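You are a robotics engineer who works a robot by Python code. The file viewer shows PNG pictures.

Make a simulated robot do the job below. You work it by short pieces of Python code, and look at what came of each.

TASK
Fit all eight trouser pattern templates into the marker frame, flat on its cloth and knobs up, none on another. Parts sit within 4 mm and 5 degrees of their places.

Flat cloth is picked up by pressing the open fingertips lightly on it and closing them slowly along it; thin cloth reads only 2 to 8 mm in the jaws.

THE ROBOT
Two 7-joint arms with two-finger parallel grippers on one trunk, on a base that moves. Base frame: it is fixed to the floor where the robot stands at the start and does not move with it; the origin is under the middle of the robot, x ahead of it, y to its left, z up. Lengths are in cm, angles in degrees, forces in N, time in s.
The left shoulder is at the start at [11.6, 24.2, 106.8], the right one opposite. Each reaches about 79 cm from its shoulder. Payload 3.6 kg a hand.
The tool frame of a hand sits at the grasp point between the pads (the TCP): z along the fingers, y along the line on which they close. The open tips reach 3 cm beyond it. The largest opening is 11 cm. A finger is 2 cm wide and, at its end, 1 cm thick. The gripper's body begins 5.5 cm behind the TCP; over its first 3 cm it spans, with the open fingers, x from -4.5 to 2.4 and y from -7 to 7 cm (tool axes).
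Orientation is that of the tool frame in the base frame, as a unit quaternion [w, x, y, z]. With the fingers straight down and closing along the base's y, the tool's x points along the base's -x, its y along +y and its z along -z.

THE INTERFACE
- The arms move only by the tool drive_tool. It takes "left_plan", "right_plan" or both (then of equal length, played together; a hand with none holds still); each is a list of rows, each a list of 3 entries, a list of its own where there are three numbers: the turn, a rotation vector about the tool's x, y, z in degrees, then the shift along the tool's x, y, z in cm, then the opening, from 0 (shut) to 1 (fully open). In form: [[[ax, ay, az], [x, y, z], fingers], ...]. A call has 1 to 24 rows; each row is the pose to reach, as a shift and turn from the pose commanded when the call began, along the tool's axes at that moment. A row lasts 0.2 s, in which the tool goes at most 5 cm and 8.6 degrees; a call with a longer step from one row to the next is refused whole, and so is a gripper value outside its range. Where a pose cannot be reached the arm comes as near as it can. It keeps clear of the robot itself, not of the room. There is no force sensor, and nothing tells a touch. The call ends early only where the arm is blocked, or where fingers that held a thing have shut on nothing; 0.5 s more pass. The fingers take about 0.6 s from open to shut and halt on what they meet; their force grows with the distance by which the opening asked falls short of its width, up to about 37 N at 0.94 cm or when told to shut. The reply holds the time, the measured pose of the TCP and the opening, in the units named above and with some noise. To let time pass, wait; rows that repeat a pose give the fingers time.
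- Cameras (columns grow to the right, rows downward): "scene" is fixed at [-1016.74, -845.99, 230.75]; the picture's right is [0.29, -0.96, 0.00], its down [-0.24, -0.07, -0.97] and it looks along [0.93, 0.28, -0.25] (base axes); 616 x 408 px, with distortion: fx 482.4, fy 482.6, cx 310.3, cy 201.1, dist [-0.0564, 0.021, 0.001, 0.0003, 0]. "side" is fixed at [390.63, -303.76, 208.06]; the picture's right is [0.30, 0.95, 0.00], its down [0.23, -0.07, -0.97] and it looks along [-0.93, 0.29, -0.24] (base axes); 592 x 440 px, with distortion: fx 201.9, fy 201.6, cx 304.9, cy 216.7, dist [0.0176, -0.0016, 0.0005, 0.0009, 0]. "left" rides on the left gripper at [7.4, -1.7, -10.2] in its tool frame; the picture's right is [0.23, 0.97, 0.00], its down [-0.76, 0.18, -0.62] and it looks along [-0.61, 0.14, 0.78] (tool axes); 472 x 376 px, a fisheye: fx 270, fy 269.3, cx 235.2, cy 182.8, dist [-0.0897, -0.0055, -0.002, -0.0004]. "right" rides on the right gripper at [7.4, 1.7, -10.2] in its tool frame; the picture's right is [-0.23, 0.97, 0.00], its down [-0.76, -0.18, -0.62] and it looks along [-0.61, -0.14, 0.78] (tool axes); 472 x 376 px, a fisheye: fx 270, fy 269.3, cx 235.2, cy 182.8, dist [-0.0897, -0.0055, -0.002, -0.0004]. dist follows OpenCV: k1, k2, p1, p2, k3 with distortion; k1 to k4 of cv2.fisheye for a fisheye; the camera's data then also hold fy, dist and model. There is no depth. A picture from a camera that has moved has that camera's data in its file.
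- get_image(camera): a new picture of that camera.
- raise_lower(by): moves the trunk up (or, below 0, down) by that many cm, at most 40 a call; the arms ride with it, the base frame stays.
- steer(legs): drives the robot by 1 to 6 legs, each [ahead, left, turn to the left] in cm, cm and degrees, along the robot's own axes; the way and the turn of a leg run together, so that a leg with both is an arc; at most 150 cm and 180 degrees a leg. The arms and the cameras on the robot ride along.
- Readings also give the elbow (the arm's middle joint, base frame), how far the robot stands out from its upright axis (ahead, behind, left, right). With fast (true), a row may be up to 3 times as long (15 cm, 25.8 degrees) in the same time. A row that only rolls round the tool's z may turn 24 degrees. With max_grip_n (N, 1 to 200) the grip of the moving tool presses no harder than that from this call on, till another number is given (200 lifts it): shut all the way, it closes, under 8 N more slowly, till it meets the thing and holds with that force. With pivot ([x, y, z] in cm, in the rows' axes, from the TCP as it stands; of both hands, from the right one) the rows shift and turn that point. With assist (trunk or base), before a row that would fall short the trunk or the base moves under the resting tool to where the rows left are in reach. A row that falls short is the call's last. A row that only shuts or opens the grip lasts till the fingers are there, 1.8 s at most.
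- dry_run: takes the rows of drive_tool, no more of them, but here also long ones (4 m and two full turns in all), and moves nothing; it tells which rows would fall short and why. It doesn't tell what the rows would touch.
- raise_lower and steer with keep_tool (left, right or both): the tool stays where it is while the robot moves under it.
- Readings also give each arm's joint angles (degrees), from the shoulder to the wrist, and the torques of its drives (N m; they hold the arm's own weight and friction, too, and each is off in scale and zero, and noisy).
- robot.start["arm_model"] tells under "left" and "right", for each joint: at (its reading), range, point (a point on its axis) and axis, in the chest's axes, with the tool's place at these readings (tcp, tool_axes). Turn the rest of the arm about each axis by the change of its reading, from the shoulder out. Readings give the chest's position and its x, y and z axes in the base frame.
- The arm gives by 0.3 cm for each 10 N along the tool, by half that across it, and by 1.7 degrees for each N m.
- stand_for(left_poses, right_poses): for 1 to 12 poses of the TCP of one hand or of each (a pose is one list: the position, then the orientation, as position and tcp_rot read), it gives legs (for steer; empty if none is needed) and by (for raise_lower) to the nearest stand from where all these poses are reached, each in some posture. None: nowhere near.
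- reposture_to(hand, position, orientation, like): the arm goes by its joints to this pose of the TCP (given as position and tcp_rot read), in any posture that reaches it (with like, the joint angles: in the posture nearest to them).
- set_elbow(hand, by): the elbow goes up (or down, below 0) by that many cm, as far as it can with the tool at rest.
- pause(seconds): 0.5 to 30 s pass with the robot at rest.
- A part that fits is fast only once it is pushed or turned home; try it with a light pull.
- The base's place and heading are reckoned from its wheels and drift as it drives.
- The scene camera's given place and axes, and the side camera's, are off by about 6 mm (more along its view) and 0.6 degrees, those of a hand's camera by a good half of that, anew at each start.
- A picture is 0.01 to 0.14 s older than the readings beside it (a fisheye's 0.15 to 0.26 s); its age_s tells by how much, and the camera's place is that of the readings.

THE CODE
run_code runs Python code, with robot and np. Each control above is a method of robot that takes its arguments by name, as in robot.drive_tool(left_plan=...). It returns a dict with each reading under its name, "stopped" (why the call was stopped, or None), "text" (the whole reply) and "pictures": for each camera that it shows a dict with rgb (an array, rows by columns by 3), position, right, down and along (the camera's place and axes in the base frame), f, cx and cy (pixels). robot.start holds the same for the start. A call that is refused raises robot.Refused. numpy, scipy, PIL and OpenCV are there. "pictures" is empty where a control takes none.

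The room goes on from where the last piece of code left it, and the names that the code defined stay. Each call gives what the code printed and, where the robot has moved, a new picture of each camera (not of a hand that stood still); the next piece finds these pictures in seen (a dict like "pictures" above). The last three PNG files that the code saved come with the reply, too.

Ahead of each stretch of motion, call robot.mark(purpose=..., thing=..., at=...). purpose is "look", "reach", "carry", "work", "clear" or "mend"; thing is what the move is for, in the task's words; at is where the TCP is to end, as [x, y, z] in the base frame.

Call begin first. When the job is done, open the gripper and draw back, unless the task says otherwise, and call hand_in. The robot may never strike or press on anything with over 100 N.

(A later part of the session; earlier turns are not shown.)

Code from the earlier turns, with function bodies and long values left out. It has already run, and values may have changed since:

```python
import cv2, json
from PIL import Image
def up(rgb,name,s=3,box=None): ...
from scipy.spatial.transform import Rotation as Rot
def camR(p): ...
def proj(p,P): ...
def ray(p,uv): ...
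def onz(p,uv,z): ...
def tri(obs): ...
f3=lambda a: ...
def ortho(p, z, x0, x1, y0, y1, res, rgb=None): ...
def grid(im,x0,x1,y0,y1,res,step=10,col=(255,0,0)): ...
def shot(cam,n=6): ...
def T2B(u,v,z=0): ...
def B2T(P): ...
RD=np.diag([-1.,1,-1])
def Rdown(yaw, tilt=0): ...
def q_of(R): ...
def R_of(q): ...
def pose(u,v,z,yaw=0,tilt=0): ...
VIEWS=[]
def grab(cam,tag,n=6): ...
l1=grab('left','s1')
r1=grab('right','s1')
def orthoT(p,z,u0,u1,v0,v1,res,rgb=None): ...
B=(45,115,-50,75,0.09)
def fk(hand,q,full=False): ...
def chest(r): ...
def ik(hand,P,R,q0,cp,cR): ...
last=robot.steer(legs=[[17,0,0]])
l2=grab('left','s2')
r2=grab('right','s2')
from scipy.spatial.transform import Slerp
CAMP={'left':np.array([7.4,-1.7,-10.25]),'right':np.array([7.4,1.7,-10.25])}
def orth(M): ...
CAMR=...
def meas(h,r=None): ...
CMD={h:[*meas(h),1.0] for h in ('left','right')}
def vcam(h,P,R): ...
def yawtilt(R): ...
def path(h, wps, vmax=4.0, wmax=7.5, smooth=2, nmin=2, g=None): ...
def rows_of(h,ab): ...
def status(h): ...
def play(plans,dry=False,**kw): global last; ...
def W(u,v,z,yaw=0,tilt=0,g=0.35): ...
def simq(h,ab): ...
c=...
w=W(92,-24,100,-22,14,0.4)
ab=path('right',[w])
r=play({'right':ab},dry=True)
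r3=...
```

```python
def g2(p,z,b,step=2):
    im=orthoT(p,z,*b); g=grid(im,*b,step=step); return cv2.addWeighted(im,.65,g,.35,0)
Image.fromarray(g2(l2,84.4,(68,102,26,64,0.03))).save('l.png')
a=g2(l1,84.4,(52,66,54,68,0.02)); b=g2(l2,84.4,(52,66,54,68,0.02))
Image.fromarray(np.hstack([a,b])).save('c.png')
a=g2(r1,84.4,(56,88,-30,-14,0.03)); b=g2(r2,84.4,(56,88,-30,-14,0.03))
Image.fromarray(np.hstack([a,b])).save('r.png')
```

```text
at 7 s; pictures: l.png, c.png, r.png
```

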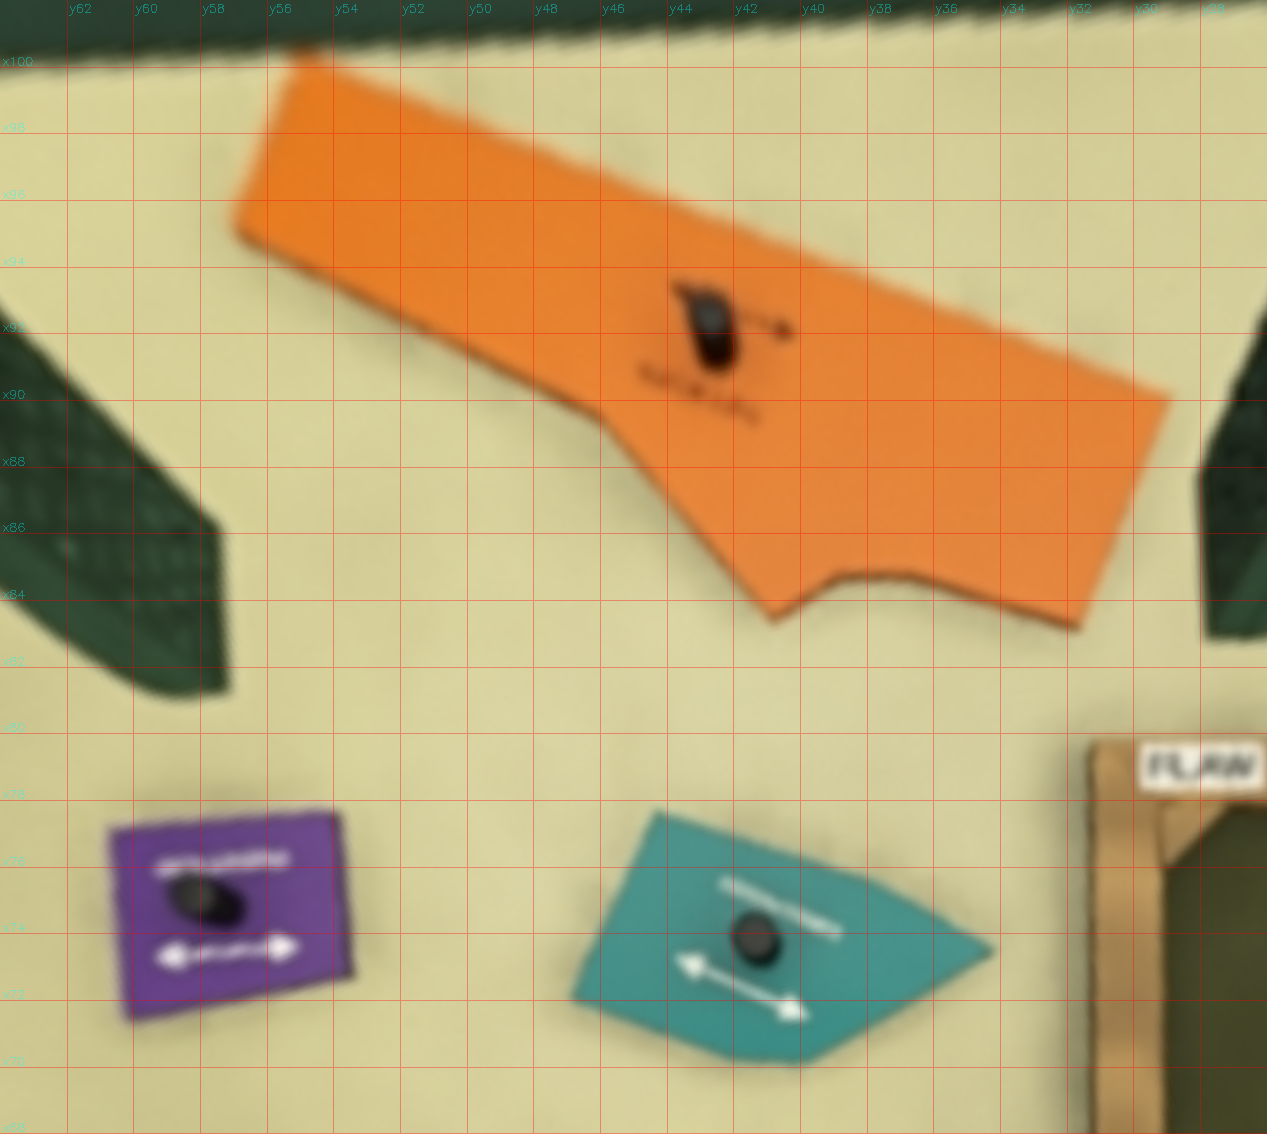

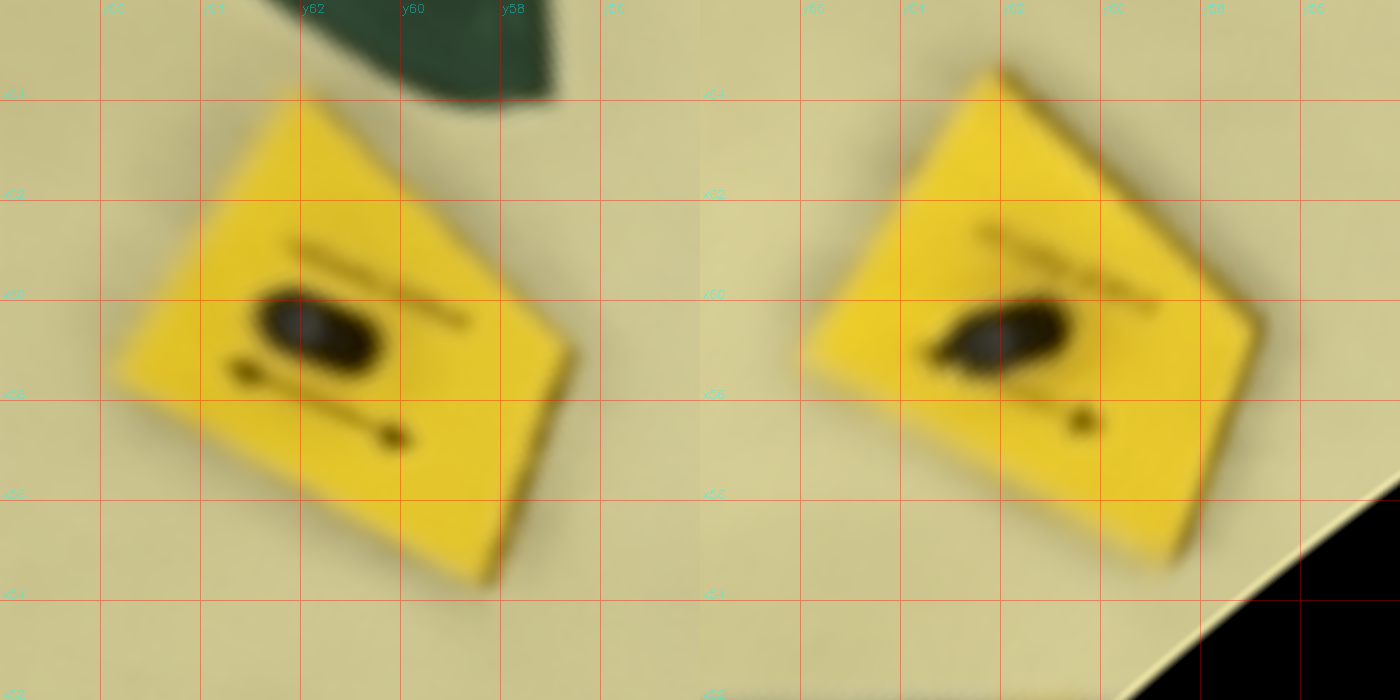

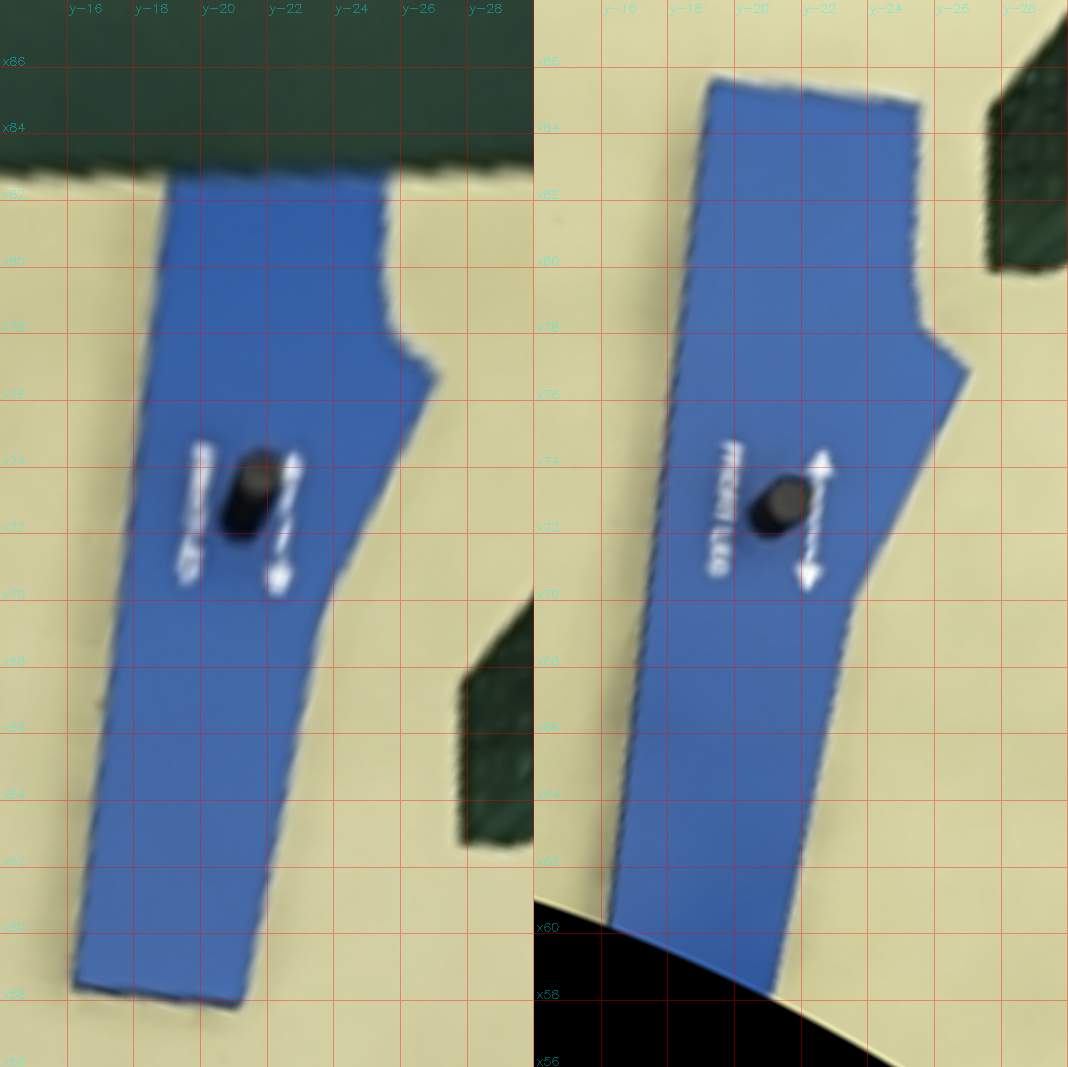

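```python
def px(pts,res,u1,v1): a=np.array(pts,float); return np.stack([u1-a[...,1]*res,v1-a[...,0]*res],-1)
RAW={
'orange':((.03,102,64),[(300,42),(1173,397),(1081,622),(912,570),(838,570),(776,615),(606,417),(232,229)],[(672,287),(795,335)],(717,353)),
'purple':((.03,102,64),[(106,828),(338,810),(352,976),(124,1024)],[(155,958),(300,945)],(226,907)),
'teal':((.03,102,64),[(656,808),(870,880),(996,950),(808,1066),(730,1060),(569,998)],[(675,960),(810,1016)],(761,946)),
'yellow':((.02,66,68),[(298,80),(572,345),(483,588),(108,375)],[(228,365),(412,445)],(352,345)),
'blue':((.03,88,-14),[(175,76),(387,102),(378,255),(388,326),(438,372),(319,600),(241,1006),(73,986)],[(289,450),(273,590)],(235,517)),
'red':((.04,112,0),[(168,243),(210,123),(253,99),(290,104),(411,150),(345,297),(208,268)],[(218,204),(318,249)],(284,197)),
'pink':((.04,112,0),[(667,150),(835,95),(851,135),(839,346),(732,330)],[(783,155),(829,248)],(775,219)),
'white':((.04,112,0),[(965,765),(1018,718),(1103,724),(1094,868),(955,890)],[(982,767),(1087,775)],(1030,805))}
COL=dict(orange=(235,130,50),purple=(105,65,135),teal=(70,145,138),yellow=(230,200,40),blue=(70,105,175),red=(195,45,45),pink=(225,150,170),white=(235,235,228))
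def r2d(a): a=np.radians(a); return np.array([[np.cos(a),-np.sin(a)],[np.sin(a),np.cos(a)]])
SH={};PO={}
for n,(t,poly,ar,kn) in RAW.items():
    P=px(poly,*t);A=px(ar,*t);K=px(kn,*t); d=A[1]-A[0]; ang=np.degrees(np.arctan2(d[1],d[0]))+90
    SH[n]=(P-K)@r2d(ang); PO[n]=np.array([*K,ang])
    x,y=SH[n].T; area=.5*abs(np.dot(x,np.roll(y,1))-np.dot(y,np.roll(x,1)))
    print(n,PO[n],round(area,1)); print(np.round(np.stack([-SH[n][:,1],SH[n][:,0]],1),2).tolist())
def place(n,po): return SH[n]@r2d(po[2]).T+po[:2]
im=np.full((900,1400,3),60,np.uint8)
for n,(cx,cy) in dict(orange=(15,5),blue=(15,16),purple=(36,5),teal=(47,5),yellow=(37,16),red=(48,16),pink=(10,28),white=(24,28)).items():
    q=np.stack([cx-SH[n][:,1],cy-SH[n][:,0]],1)*25; cv2.fillPoly(im,[q.astype(np.int32)],COL[n],cv2.LINE_AA); cv2.circle(im,(cx*25,cy*25),15,(0,0,0),-1)
    for i,pt in enumerate(q): cv2.putText(im,str(i),tuple(int(x) for x in pt),0,.5,(255,255,255),1)
Image.fromarray(im).save('c.png')
```

```text
orange [ 91.41   42.49  -21.318] 210.8
[[-15.05, 4.14], [13.22, 3.74], [13.11, -3.55], [7.82, -3.94], [5.75, -4.74], [4.51, -6.68], [-2.4, -3.0], [-14.91, -1.82]]
purple [74.79  57.22   5.123] 37.9
[[-3.37, 2.68], [3.61, 2.6], [3.58, -2.4], [-3.36, -3.22]]
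teal [ 73.62   41.17  -22.529] 57.3
[[-4.5, 2.62], [2.26, 3.08], [6.56, 2.59], [2.68, -2.79], [0.45, -3.52], [-4.72, -3.65]]
yellow [ 59.1    60.96  -23.499] 48.3
[[-3.1, 4.43], [4.04, 1.75], [4.34, -3.41], [-4.24, -2.5]]
blue [ 72.49 -21.05 263.48] 176.4
[[-12.94, -3.29], [-12.89, 3.12], [-8.3, 3.37], [-6.21, 3.91], [-5.01, 5.56], [2.19, 2.79], [14.55, 1.84], [14.53, -3.23]]
red [104.12  -11.36  -24.228] 51.3
[[-3.48, -3.58], [-3.91, 1.48], [-2.74, 3.07], [-1.31, 3.49], [3.86, 3.8], [3.87, -2.65], [-1.61, -3.84]]
pink [103.24  -31.    -63.682] 51.6
[[-4.39, -2.65], [-3.38, 4.35], [-1.66, 4.21], [5.69, 0.04], [3.22, -3.51]]
white [ 79.8   -41.2    -4.357] 32.8
[[-2.71, 1.4], [-0.74, 3.43], [2.67, 3.45], [2.74, -2.32], [-2.73, -3.62]]
at 7 s; pictures: c.png
```

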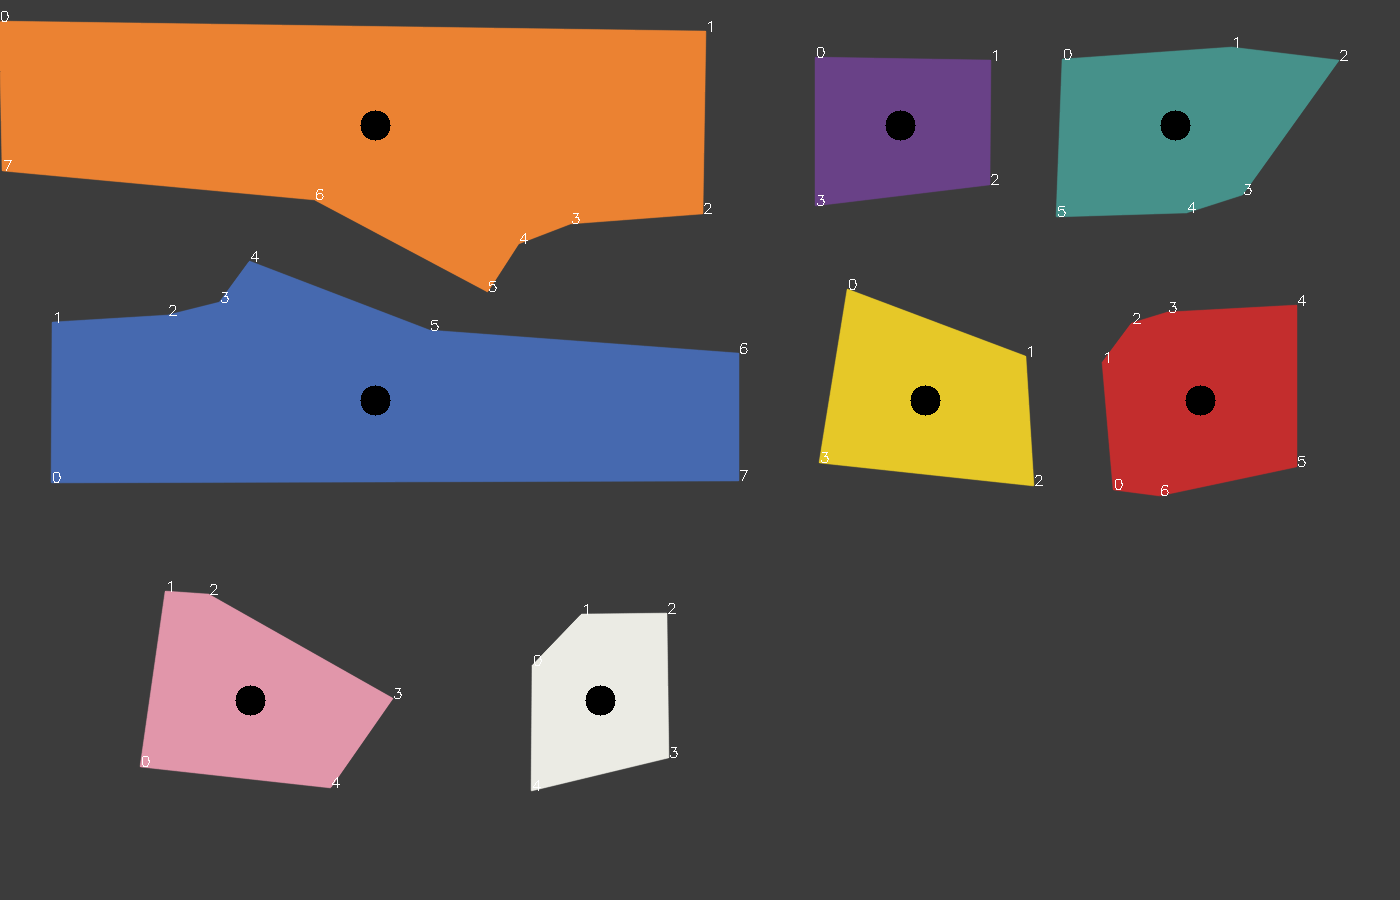

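```python
def crops(items,name,half=20,s=10,cols=3,gam=0.7):
    tiles=[]
    for p,(cx,cy) in items:
        cx=int(cx);cy=int(cy)
        M=np.array([[1/s,0,cx-half],[0,1/s,cy-half]],np.float32)
        t=cv2.warpAffine(p['rgb'],M,(2*half*s,2*half*s),flags=cv2.INTER_CUBIC|cv2.WARP_INVERSE_MAP)
        t=(255*(t/255.)**gam).astype(np.uint8); g=t.copy()
        for x in range(cx-half,cx+half):
            if x%5==0: cv2.line(g,((x-cx+half)*s,0),((x-cx+half)*s,9999),(255,0,0),1)
        for y in range(cy-half,cy+half):
            if y%5==0: cv2.line(g,(0,(y-cy+half)*s),(9999,(y-cy+half)*s),(255,0,0),1)
        t=cv2.addWeighted(t,.7,g,.3,0)
        for x in range(cx-half,cx+half):
            if x%5==0: cv2.putText(t,str(x),((x-cx+half)*s+1,10),0,.35,(0,255,255),1)
        for y in range(cy-half,cy+half):
            if y%5==0: cv2.putText(t,str(y),(0,(y-cy+half)*s-1),0,.35,(0,255,255),1)
        tiles.append(t)
    while len(tiles)%cols: tiles.append(np.zeros_like(tiles[0]))
    Image.fromarray(np.vstack([np.hstack(tiles[i:i+cols]) for i in range(0,len(tiles),cols)])).save(name)
crops([(r2,(145,163)),(r2,(340,124)),(r3,(194,150)),(r3,(284,134)),(l2,(132,118)),(l2,(330,158))],'c.png',22,10)
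```

```text
at 7 s; pictures: c.png
```

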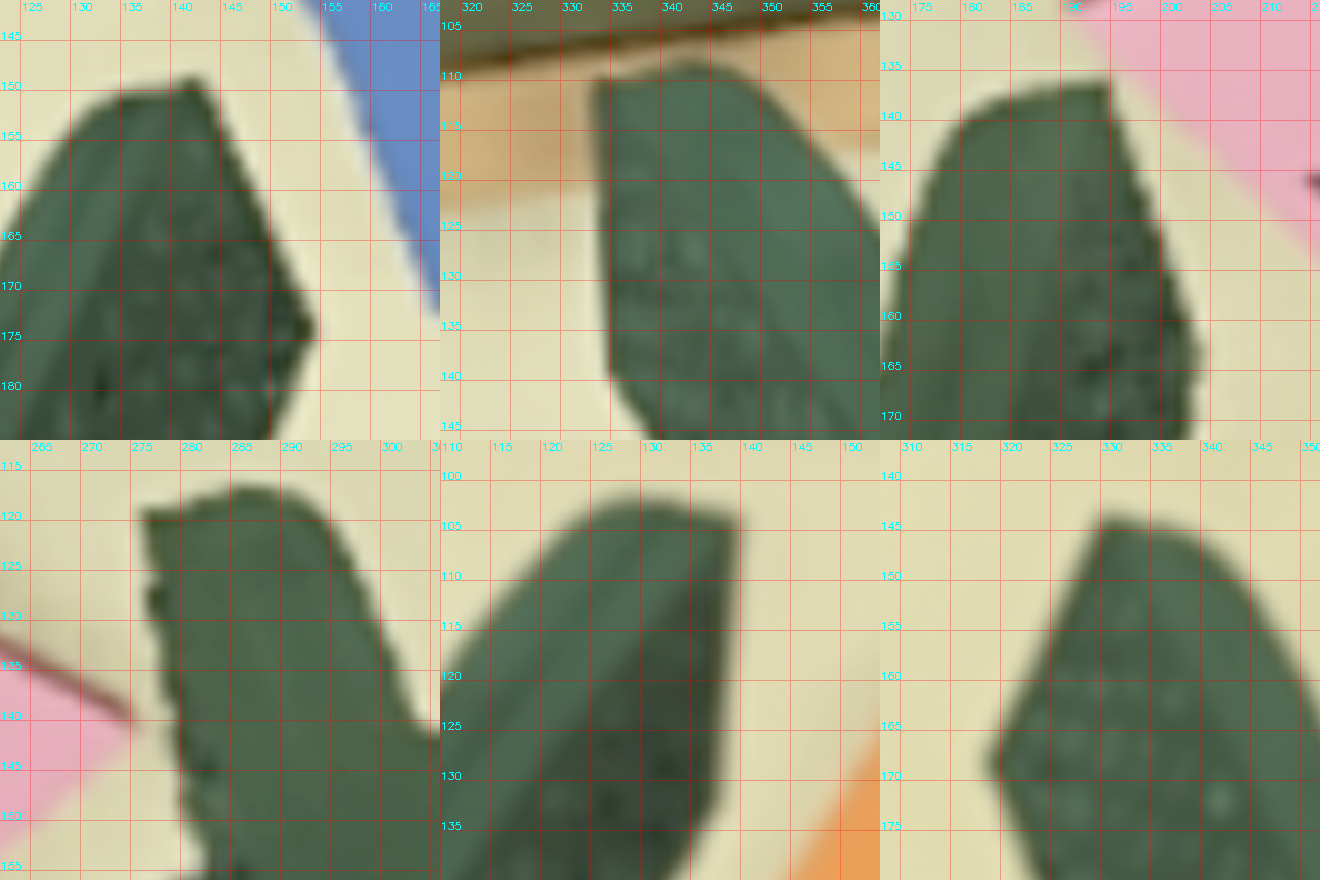

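```python
from scipy.special import ndtr
from scipy.ndimage import map_coordinates
RT=Rot.from_euler('z',24.3,degrees=True).as_matrix()   # table->base
NOMP={'left':np.array([7.4,-1.7,-10.24]),'right':np.array([7.4,1.7,-10.24])}
INTR={k:l2[k] for k in ('f','fy','cx','cy','dist','model')}
def toolpose_raw(p):
    h=p['cam']; R1=R_of(p['q']); R2=orth(camR(p)).T@CAMR[h]; R=orth(R1+R2)
    P=.5*(p['tcp']+p['position']-R@NOMP[h]); return RT.T@P,RT.T@R
X={};PR={}
def addp(k,v,sd,mu=None):
    X[k]=np.array(v,float); PR[k]=(np.array(v if mu is None else mu,float),np.broadcast_to(np.array(sd,float),X[k].shape).copy())
def rv(d): return cv2.Rodrigues(np.radians(np.asarray(d,float)))[0]
def toolpose(p,x=None):
    x=x or X
    if 'tp' not in p: p['tp']=toolpose_raw(p)
    P,R=p['tp']; d=x.get(('view',p['id']))
    if d is not None: P=P+d[:3]; R=rv(d[3:])@R
    s=x.get(('stand',p['stand']))
    if s is not None:
        c=RT.T@np.array([p['base'][0],p['base'][1],0]); Q=rv([0,0,s[2]]); P=Q@(P-c)+c+np.array([s[0],s[1],0]); R=Q@R
    return P,R
def camof(h,P,R,x=None):
    x=x or X; m=x[('mount',h)]; c=dict(INTR); c['position']=P+R@(NOMP[h]+m[:3]); c['right'],c['down'],c['along']=CAMR[h]@rv(m[3:]).T@R.T; return c
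def cam(p,x=None): return camof(p['cam'],*toolpose(p,x),x)
for h in ('left','right'): addp(('mount',h),np.zeros(6),[.3,.3,.4,.4,.4,.4])
for s in (0,1): addp(('stand',s),np.zeros(3),[.4,.4,.4])
def regview(p,objs):
    addp(('view',p['id']),np.zeros(6),[.06]*3+[.08]*3); p['objs']=dict(objs)
addp('zt',[84.],1.); addp('th',[.45],.1); addp('fh',[.8],.5); addp('cl',[.2],.3); addp('fing',[1,0,3,0],[.1,.1,.04,.03])
addp('frame',[68.3,12.4,0.3,20.4,34.4,2.1,2.0],[2,2,2,1,1,.3,.3])
for n in SH: addp(('shape',n),SH[n],.3); addp(('pose',n,0),PO[n],[1,1,2])
STATE={n:('pose',n,0) for n in SH}
for p in VIEWS: regview(p,STATE)
FOBS=[('right',10.98,-1,1,(143.3,148.5)),('right',10.98,-1,-1,(154.8,174.)),('right',10.98,1,1,(332.8,109.9)),('right',10.98,1,-1,(334.8,139.3)),('right',4.4,-1,1,(194.8,135.8)),('right',4.4,-1,-1,(204.2,163.8)),('right',4.4,1,1,(275.8,118.8)),
('left',11,-1,1,(140.4,103.2)),('left',11,-1,-1,(138.,133)),('left',11,1,1,(329.8,143.2)),('left',11,1,-1,(318.2,168.5))]
def fres(x):
    a,e,z,x0=x['fing']; cs={h:camof(h,np.zeros(3),np.eye(3),x) for h in ('left','right')}
    return np.concatenate([(proj(cs[h],[x0+sx*a,sy*(w/2+e),z])-uv)/0.6 for h,w,sy,sx,uv in FOBS])
print(fres(X).reshape(-1,2)*.6)
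def solve(keys,blocks,it=6,verbose=True):
    # blocks: list of (func, set of keys); robust Gauss-Newton
    off={};n=0
    for k in keys: off[k]=n;n+=X[k].size
    for _ in range(it):
        A=np.zeros((n,n));g=np.zeros(n);tot=[]
        for f,ks,*rob in blocks:
            ks=[k for k in ks if k in off]
            if not ks: continue
            r=f(X); tot.append(r)
            w=1/(1+(r/2.)**2) if (not rob or rob[0]) else np.ones(len(r))
            idx=[];J=[]
            for k in ks:
                base=X[k]
                for j in range(base.size):
                    t=base.copy(); t.flat[j]+=1e-4; X[k]=t; J.append((f(X)-r)/1e-4); idx.append(off[k]+j)
                X[k]=base
            J=np.array(J); A[np.ix_(idx,idx)]+=(J*w)@J.T; g[idx]+=(J*w)@r
        for k in keys:
            i=np.arange(off[k],off[k]+X[k].size); w=1/PR[k][1].ravel()**2; A[i,i]+=w; g[i]+=w*(X[k]-PR[k][0]).ravel()
        d=-np.linalg.solve(A,g)
        for k in keys: X[k]=X[k]+d[off[k]:off[k]+X[k].size].reshape(X[k].shape)
        if np.abs(d).max()<2e-3: break
    sd=np.sqrt(np.diag(np.linalg.inv(A))); tot=np.concatenate(tot)
    for k in keys: SDV[k]=sd[off[k]:off[k]+X[k].size]
    if verbose: print('n',len(tot),'mad',round(1.48*np.median(np.abs(tot)),2),'out',round(np.mean(np.abs(tot)>3),2))
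SDV={}
FB=(fres,[('mount','left'),('mount','right'),'fing'],False)
solve(FB[1],[FB]); 
for k in FB[1]: print(k,X[k],SDV[k])
print(fres(X).reshape(-1,2).T*.6)
def orthoC(p,z,u0,u1,v0,v1,res):
    us=np.arange(u1,u0,-res); vs=np.arange(v1,v0,-res); U,V=np.meshgrid(us,vs,indexing='ij')
    uv=proj(cam(p),np.stack([U,V,np.full_like(U,z)],-1)).astype(np.float32)
    return cv2.remap(p['rgb'],uv[...,0],uv[...,1],cv2.INTER_CUBIC)
Image.fromarray(cv2.addWeighted(orthoC(l1,84.6,*B),.5,orthoC(r1,84.6,*B),.5,0)).save('c.png')
```

```text
[[-0.564 -0.973]
 [ 0.12  -0.63 ]
 [-4.701 -0.318]
 [-4.763  0.515]
 [-1.36  -1.078]
 [-0.614 -0.741]
 [-4.753 -0.132]
 [ 1.737  6.359]
 [ 2.209  6.79 ]
 [-1.996  4.365]
 [-2.585  4.9  ]]
n 22 mad 0.38 out 0.0
('mount', 'left') [-0.351  0.065  0.001  0.062 -0.124 -0.18 ] [0.103 0.11  0.108 0.335 0.374 0.222]
('mount', 'right') [-0.056 -0.165  0.159 -0.041  0.069  0.083] [0.104 0.095 0.118 0.306 0.373 0.209]
fing [0.968 0.079 2.998 0.004] [0.014 0.032 0.04  0.03 ]
[[-0.164  0.307  0.179 -0.168 -0.35   0.188 -0.006 -0.137  0.203  0.17  -0.216]
 [ 0.172 -0.05   0.01   0.121 -0.08  -0.337  0.147  0.105  0.072 -0.113 -0.006]]
at 7 s; pictures: c.png
```

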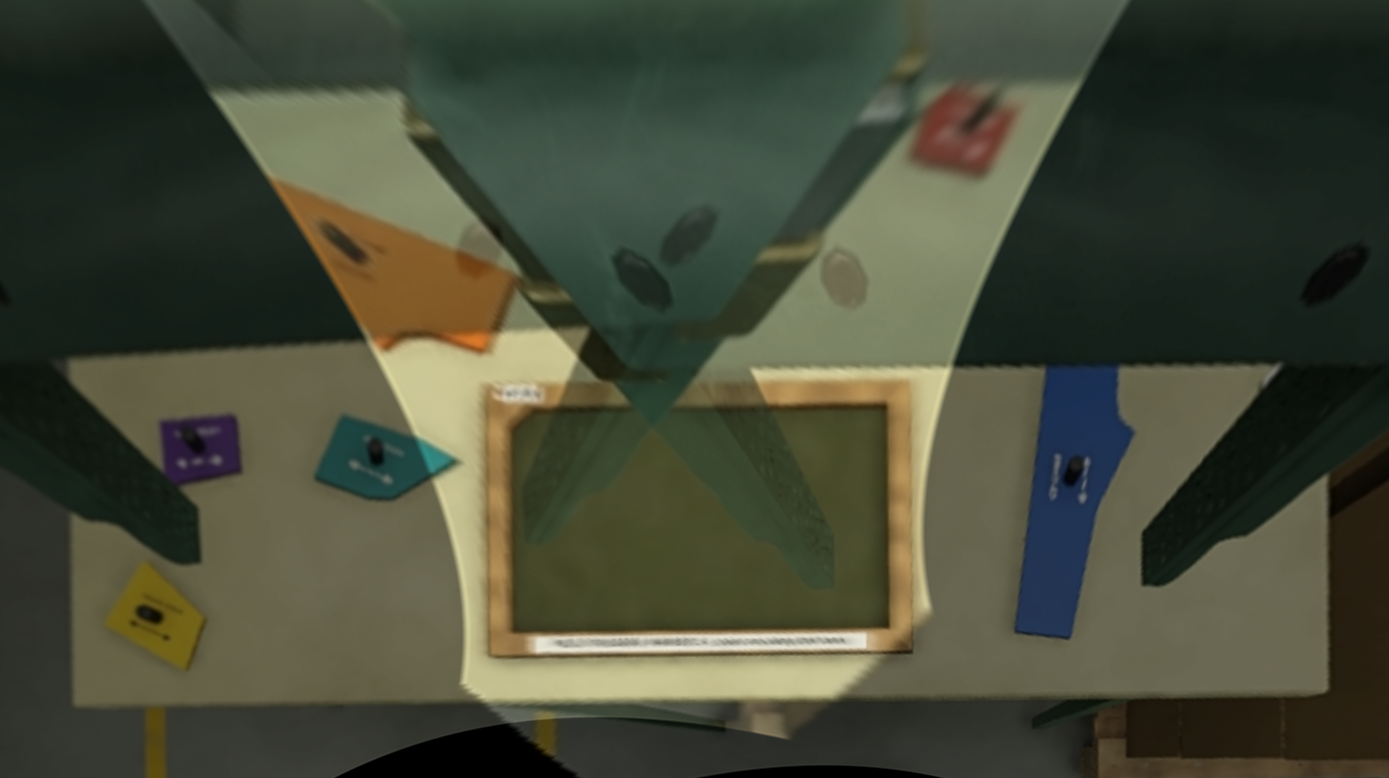

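```python
addp('table',[52.2,107.5,-44.7,68.6,0.4],[2,2,2,2,2])
def frame_poly(x,outer=False):
    cu,cv,a,hh,ww,b,c=x['frame']; hh/=2;ww/=2
    if outer: q=np.array([[hh+b,ww+b],[hh+b,-ww-b],[-hh-b,-ww-b],[-hh-b,ww+b]])
    else: q=np.array([[hh,ww-c],[hh,-ww],[-hh,-ww],[-hh,ww],[hh-c,ww]])[::-1]
    return q@r2d(a).T+[cu,cv]
def held_T(p,key,x):
    # pose of the piece's top face (origin at knob) in the table frame
    P,R=toolpose(p,x); g=x[key]; return P+R@g[:3], R@HELD0[key]@rv(g[3:])
HELD0={}
def verts(p,n,x):
    zt=x['zt'][0]
    if n=='fin' or n=='fout': q=frame_poly(x,n=='fout'); z=zt+x['fh'][0]
    elif n=='table':
        u0,u1,v0,v1,a=x['table']; q=(np.array([[u1,v1],[u1,v0],[u0,v0],[u0,v1]])-[80,12])@r2d(a).T+[80,12]; z=zt
    else:
        k=p['objs'][n]; s=x[('shape',n)]
        if k[0]=='held':
            P,R=held_T(p,k,x); return np.c_[s,np.zeros(len(s))]@R.T+P
        po=x[k]; q=s@r2d(po[2]).T+po[:2]; z=zt+x['th'][0]+(x['cl'][0] if k[0]=='fpose' else 0)
    return np.c_[q,np.full(len(q),z)]
def okeys(p,n):
    ks=[('mount',p['cam']),('view',p['id']),('stand',p['stand'])]
    if n in('fin','fout'): return ks+['zt','fh','frame']
    if n=='table': return ks+['zt','table']
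    return ks+['zt','th','cl',('shape',n),p['objs'][n]]
def fillhull(m,c,P,val=1):
    uv=proj(c,P); uv=uv[uv[:,0]>-5000]
    if len(uv)>2: cv2.fillConvexPoly(m,cv2.convexHull(np.round(uv).astype(np.int32)),val)
def dense(V,n=20): return np.concatenate([np.linspace(V[i],V[(i+1)%len(V)],n,endpoint=False) for i in range(len(V))])
def knob_pts(p,n,x,r=.62,hs=(0,2.3)):
    k=p['objs'][n]; a=np.linspace(0,2*np.pi,16,endpoint=False); L=np.array([[r*np.cos(t),r*np.sin(t),z] for z in hs for t in a])
    if k[0]=='held': P,R=held_T(p,k,x); return L@R.T+P
    return L+[*x[k][:2],x['zt'][0]+x['th'][0]+(x['cl'][0] if k[0]=='fpose' else 0)]
def masks(p):
    h=p['cam']; m=np.zeros((376,472),np.uint8); c=camof(h,np.zeros(3),np.eye(3)); w=p['w']/2
    for sy in(-1,1):
        fillhull(m,c,np.array([[sx*1.02,sy*(w+t),z] for sx in(-1,1) for t,z in((0,3),(.9,3),(1.15,2),(0,-5.5),(1.15,-5.5))]))
        fillhull(m,c,np.array([[sx*1.1,sy*(w+t),z] for sx in(-1,1) for t,z in((0,.9),(1.55,.9),(0,-5.5),(1.7,-5.5))]))
    body=np.array([(73,246),(150,237),(240,224),(330,209),(414,192),(442,240),(472,300),(472,376),(40,376),(55,290)])
    if h=='left': body=np.array([(58,183),(140,197),(232,216),(322,229),(404,237),(422,285),(440,376),(0,376),(0,300),(32,232)])
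    cv2.fillPoly(m,[body.astype(np.int32)],1)
    yy,xx=np.mgrid[:376,:472]; m[np.hypot(xx-235.2,yy-182.8)>259]=1; m[:1]=1;m[:,:1]=1;m[:,-1:]=1
    c=cam(p); m2=np.zeros_like(m)
    for n,k in p['objs'].items():
        fillhull(m,c,knob_pts(p,n,X))
        if k[0]=='held':
            for dz in(0,-.5):
                uv=proj(c,dense(verts(p,n,X))+[0,0,dz]); cv2.fillPoly(m2,[np.round(uv[uv[:,0]>-5000]).astype(np.int32)],1)
    K=np.ones((5,5),np.uint8); return cv2.dilate(m,K),cv2.dilate(m|m2,K)
BLUR={'left':1.0,'right':0.6}
def measure(p,names=None,rng=3.,step=1.2,outw=3.5):
    c=cam(p); mA,mB=masks(p); img=p['f32']; sg=BLUR[p['cam']]; p.setdefault('E',{})
    for n in names or (list(p['objs'])+['fin','fout','table']):
        V=verts(p,n,X); E=[]; m=mA if (n in p['objs'] and p['objs'][n][0]=='held') else mB
        hs={'fin':X['fh'][0]-X['cl'][0],'fout':X['fh'][0],'table':3}.get(n,X['th'][0])
        for i in range(len(V)):
            a,b=V[i],V[(i+1)%len(V)]; Ln=np.linalg.norm(b-a); T=(b-a)/Ln; N=np.array([-T[1],T[0],0])
            st=step*(3 if n=='table' else 1.5 if n in('fin','fout') else 1)
            ns=max(1,int(round((Ln-.6)/st))); seg=(Ln-.6)/ns
            for j in range(ns):
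                t=(.3+seg*(j+.5))/Ln; Xp=a+(b-a)*t
                q=proj(c,np.array([Xp,Xp+.05*T,Xp+.05*N,Xp-[0,0,hs]]))
                if not(2<q[0,0]<470 and 2<q[0,1]<374): continue
                tt=q[1]-q[0]; tt/=np.linalg.norm(tt); nn=np.array([-tt[1],tt[0]]); nn*=np.sign(nn@(q[2]-q[0]))
                w=max(0,nn@(q[3]-q[0]))
                if n=='table' and w>0: continue
                inw=2.0 if n in('fin','fout') else 3.
                s=np.arange(-rng-inw,rng+w+outw+.01,.5)
                base=proj(c,Xp+np.linspace(-.5,.5,9)[:,None]*seg*T); pts=base[:,None]+s[None,:,None]*nn
                ii=np.round(pts).astype(int)
                if ii.min()<0 or ii[...,0].max()>471 or ii[...,1].max()>375 or m[ii[...,1],ii[...,0]].any(): continue
                prof=cv2.remap(img,pts[...,0].astype(np.float32),pts[...,1].astype(np.float32),cv2.INTER_LINEAR).mean(0)
                ds=np.arange(-rng,rng+.01,.1); kk=np.array([.3,.38,.46,.54,.62,.7]) if w>1.5 else np.array([.46])
                F1=ndtr((s[None]-ds[:,None])/sg); F2=ndtr((s[None]-ds[:,None]-w)/sg); best=(1e18,)
                for k in kk:
                    Bm=np.stack([1-F1+k*(F1-F2),F2],-1); G=np.einsum('dsi,dsj->dij',Bm,Bm)+1e-6*np.eye(2)
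                    co=np.linalg.solve(G,np.einsum('dsi,sc->dic',Bm,prof)); er=((Bm@co-prof)**2).mean((1,2)); d=er.argmin()
                    if er[d]<best[0]: best=(er[d],d,co[d],k)
                er,d,co,k=best; con=max(np.linalg.norm(co[0]-co[1]),min(w,1)*(1-k)*np.linalg.norm(co[0]))
                if d in(0,len(ds)-1) or con<35 or np.sqrt(er)>0.085*con: continue
                ref=np.array(COL.get(n,(215,210,160) if n=='table' else (190,150,90)),float)
                if co[0]@ref/np.linalg.norm(co[0])/np.linalg.norm(ref)<.975: continue
                E.append([i,t,*nn,*(q[0]+ds[d]*nn),0.3 if n!='table' else .5,w,k])
        p['E'][n]=np.array(E)
def eblock(p,n):
    E=p['E'][n]; i=E[:,0].astype(int); t=E[:,1:2]
    def f(x):
        V=verts(p,n,x); P=V[i]*(1-t)+V[(i+1)%len(V)]*t
        return ((proj(cam(p,x),P)-E[:,4:6])*E[:,2:4]).sum(1)/E[:,6]
    return (f,okeys(p,n))
def blocks(vs): return [eblock(p,n) for p in vs for n in p.get('E',{}) if len(p['E'][n])]
def overlay(p,name,s=3,box=(0,0,472,260),extra=None):
    im=cv2.resize(p['rgb'],None,fx=s,fy=s,interpolation=cv2.INTER_CUBIC); c=cam(p)
    def pl(P,col):
        uv=proj(c,P); ok=uv[:,0]>-500; uv=np.round(((uv+.5)*s-.5)*16).astype(np.int32)
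        for a in range(len(uv)):
            b=(a+1)%len(uv)
            if ok[a] and ok[b]: cv2.line(im,tuple(map(int,uv[a])),tuple(map(int,uv[b])),col,1,cv2.LINE_AA,4)
    for n in list(p['objs'])+['fin','fout','table']:
        pl(dense(verts(p,n,X),40),(0,255,255))
        if n in p['objs']: kp=knob_pts(p,n,X,KR,(0,KH)); pl(kp[:16],(0,255,255)); pl(kp[16:],(0,255,255))
        if len(p.get('E',{}).get(n,[])):
            r=eblock(p,n)[0](X)
            for e,rr in zip(p['E'][n],r): cv2.circle(im,tuple(int(round(v)) for v in (e[4:6]+.5)*s-.5),2,(0,255,0) if abs(rr)<2.5 else (255,0,255),-1)
    for P in extra or []: pl(P,(255,255,0))
    Image.fromarray(im[box[1]*s:box[3]*s,box[0]*s:box[2]*s]).save(name)
KR,KH=.62,2.3
import time;t0=time.time()
for rng in(5,3,2):
    for p in VIEWS: measure(p,rng=rng)
    solve(list(X),blocks(VIEWS)+[FB],it=5)
print(time.time()-t0)
for k in X:
    if k[0]!='shape': print(k,X[k],SDV[k])
overlay(l2,'l.png');overlay(r1,'r.png');overlay(r3,'c.png')
```

```text
n 663 mad 0.44 out 0.0
n 767 mad 0.47 out 0.01
n 796 mad 0.43 out 0.02
4.556519508361816
('mount', 'left') [-0.374  0.065  0.007  0.055 -0.055 -0.198] [0.056 0.031 0.091 0.066 0.088 0.08 ]
('mount', 'right') [-0.122 -0.173  0.084 -0.017  0.439 -0.025] [0.058 0.027 0.096 0.065 0.09  0.075]
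('stand', 0) [0.521 0.048 0.341] [0.082 0.13  0.098]
('stand', 1) [0.346 0.116 0.067] [0.071 0.097 0.07 ]
zt [83.999] [0.134]
th [0.51] [0.077]
fh [0.978] [0.079]
cl [0.2] [0.3]
fing [0.967 0.082 2.997 0.005] [0.013 0.03  0.039 0.029]
frame [68.37  12.286  0.771 20.201 34.101  1.99   2.051] [0.072 0.045 0.074 0.034 0.046 0.007 0.052]
('pose', 'orange', 0) [ 91.745  42.794 -20.908] [0.146 0.14  0.541]
('pose', 'purple', 0) [75.158 57.426  5.262] [0.175 0.176 1.445]
('pose', 'teal', 0) [ 74.04   41.275 -22.284] [0.147 0.16  1.228]
('pose', 'yellow', 0) [ 59.748  61.186 -23.408] [0.175 0.175 1.313]
('pose', 'blue', 0) [ 72.289 -20.993 263.427] [0.142 0.123 0.566]
('pose', 'red', 0) [103.575 -11.522 -24.434] [0.17  0.159 1.41 ]
('pose', 'pink', 0) [102.769 -30.88  -63.259] [0.182 0.162 1.422]
('pose', 'white', 0) [ 79.727 -41.201  -3.966] [0.162 0.161 1.446]
('view', 0) [ 0.007  0.013 -0.005 -0.084  0.002  0.029] [0.054 0.054 0.04  0.059 0.067 0.074]
('view', 1) [ 0.005 -0.012 -0.015 -0.001  0.019 -0.032] [0.055 0.054 0.054 0.073 0.072 0.071]
('view', 2) [-0.021 -0.006 -0.005  0.015  0.022 -0.043] [0.052 0.051 0.042 0.058 0.067 0.065]
('view', 3) [ 0.029  0.009  0.076 -0.012 -0.034  0.003] [0.052 0.051 0.04  0.057 0.068 0.063]
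('view', 4) [ 0.025  0.027 -0.021  0.066  0.014  0.016] [0.052 0.05  0.04  0.065 0.066 0.063]
('view', 5) [-0.023 -0.024 -0.012  0.026  0.     0.063] [0.045 0.047 0.037 0.057 0.069 0.058]
('view', 6) [-0.024 -0.01  -0.018 -0.005  0.04  -0.014] [0.051 0.053 0.046 0.07  0.074 0.071]
table [ 52.529 108.022 -44.791  69.558   0.802] [0.143 0.156 0.118 0.133 0.096]
at 7 s; pictures: l.png, r.png, c.png
```

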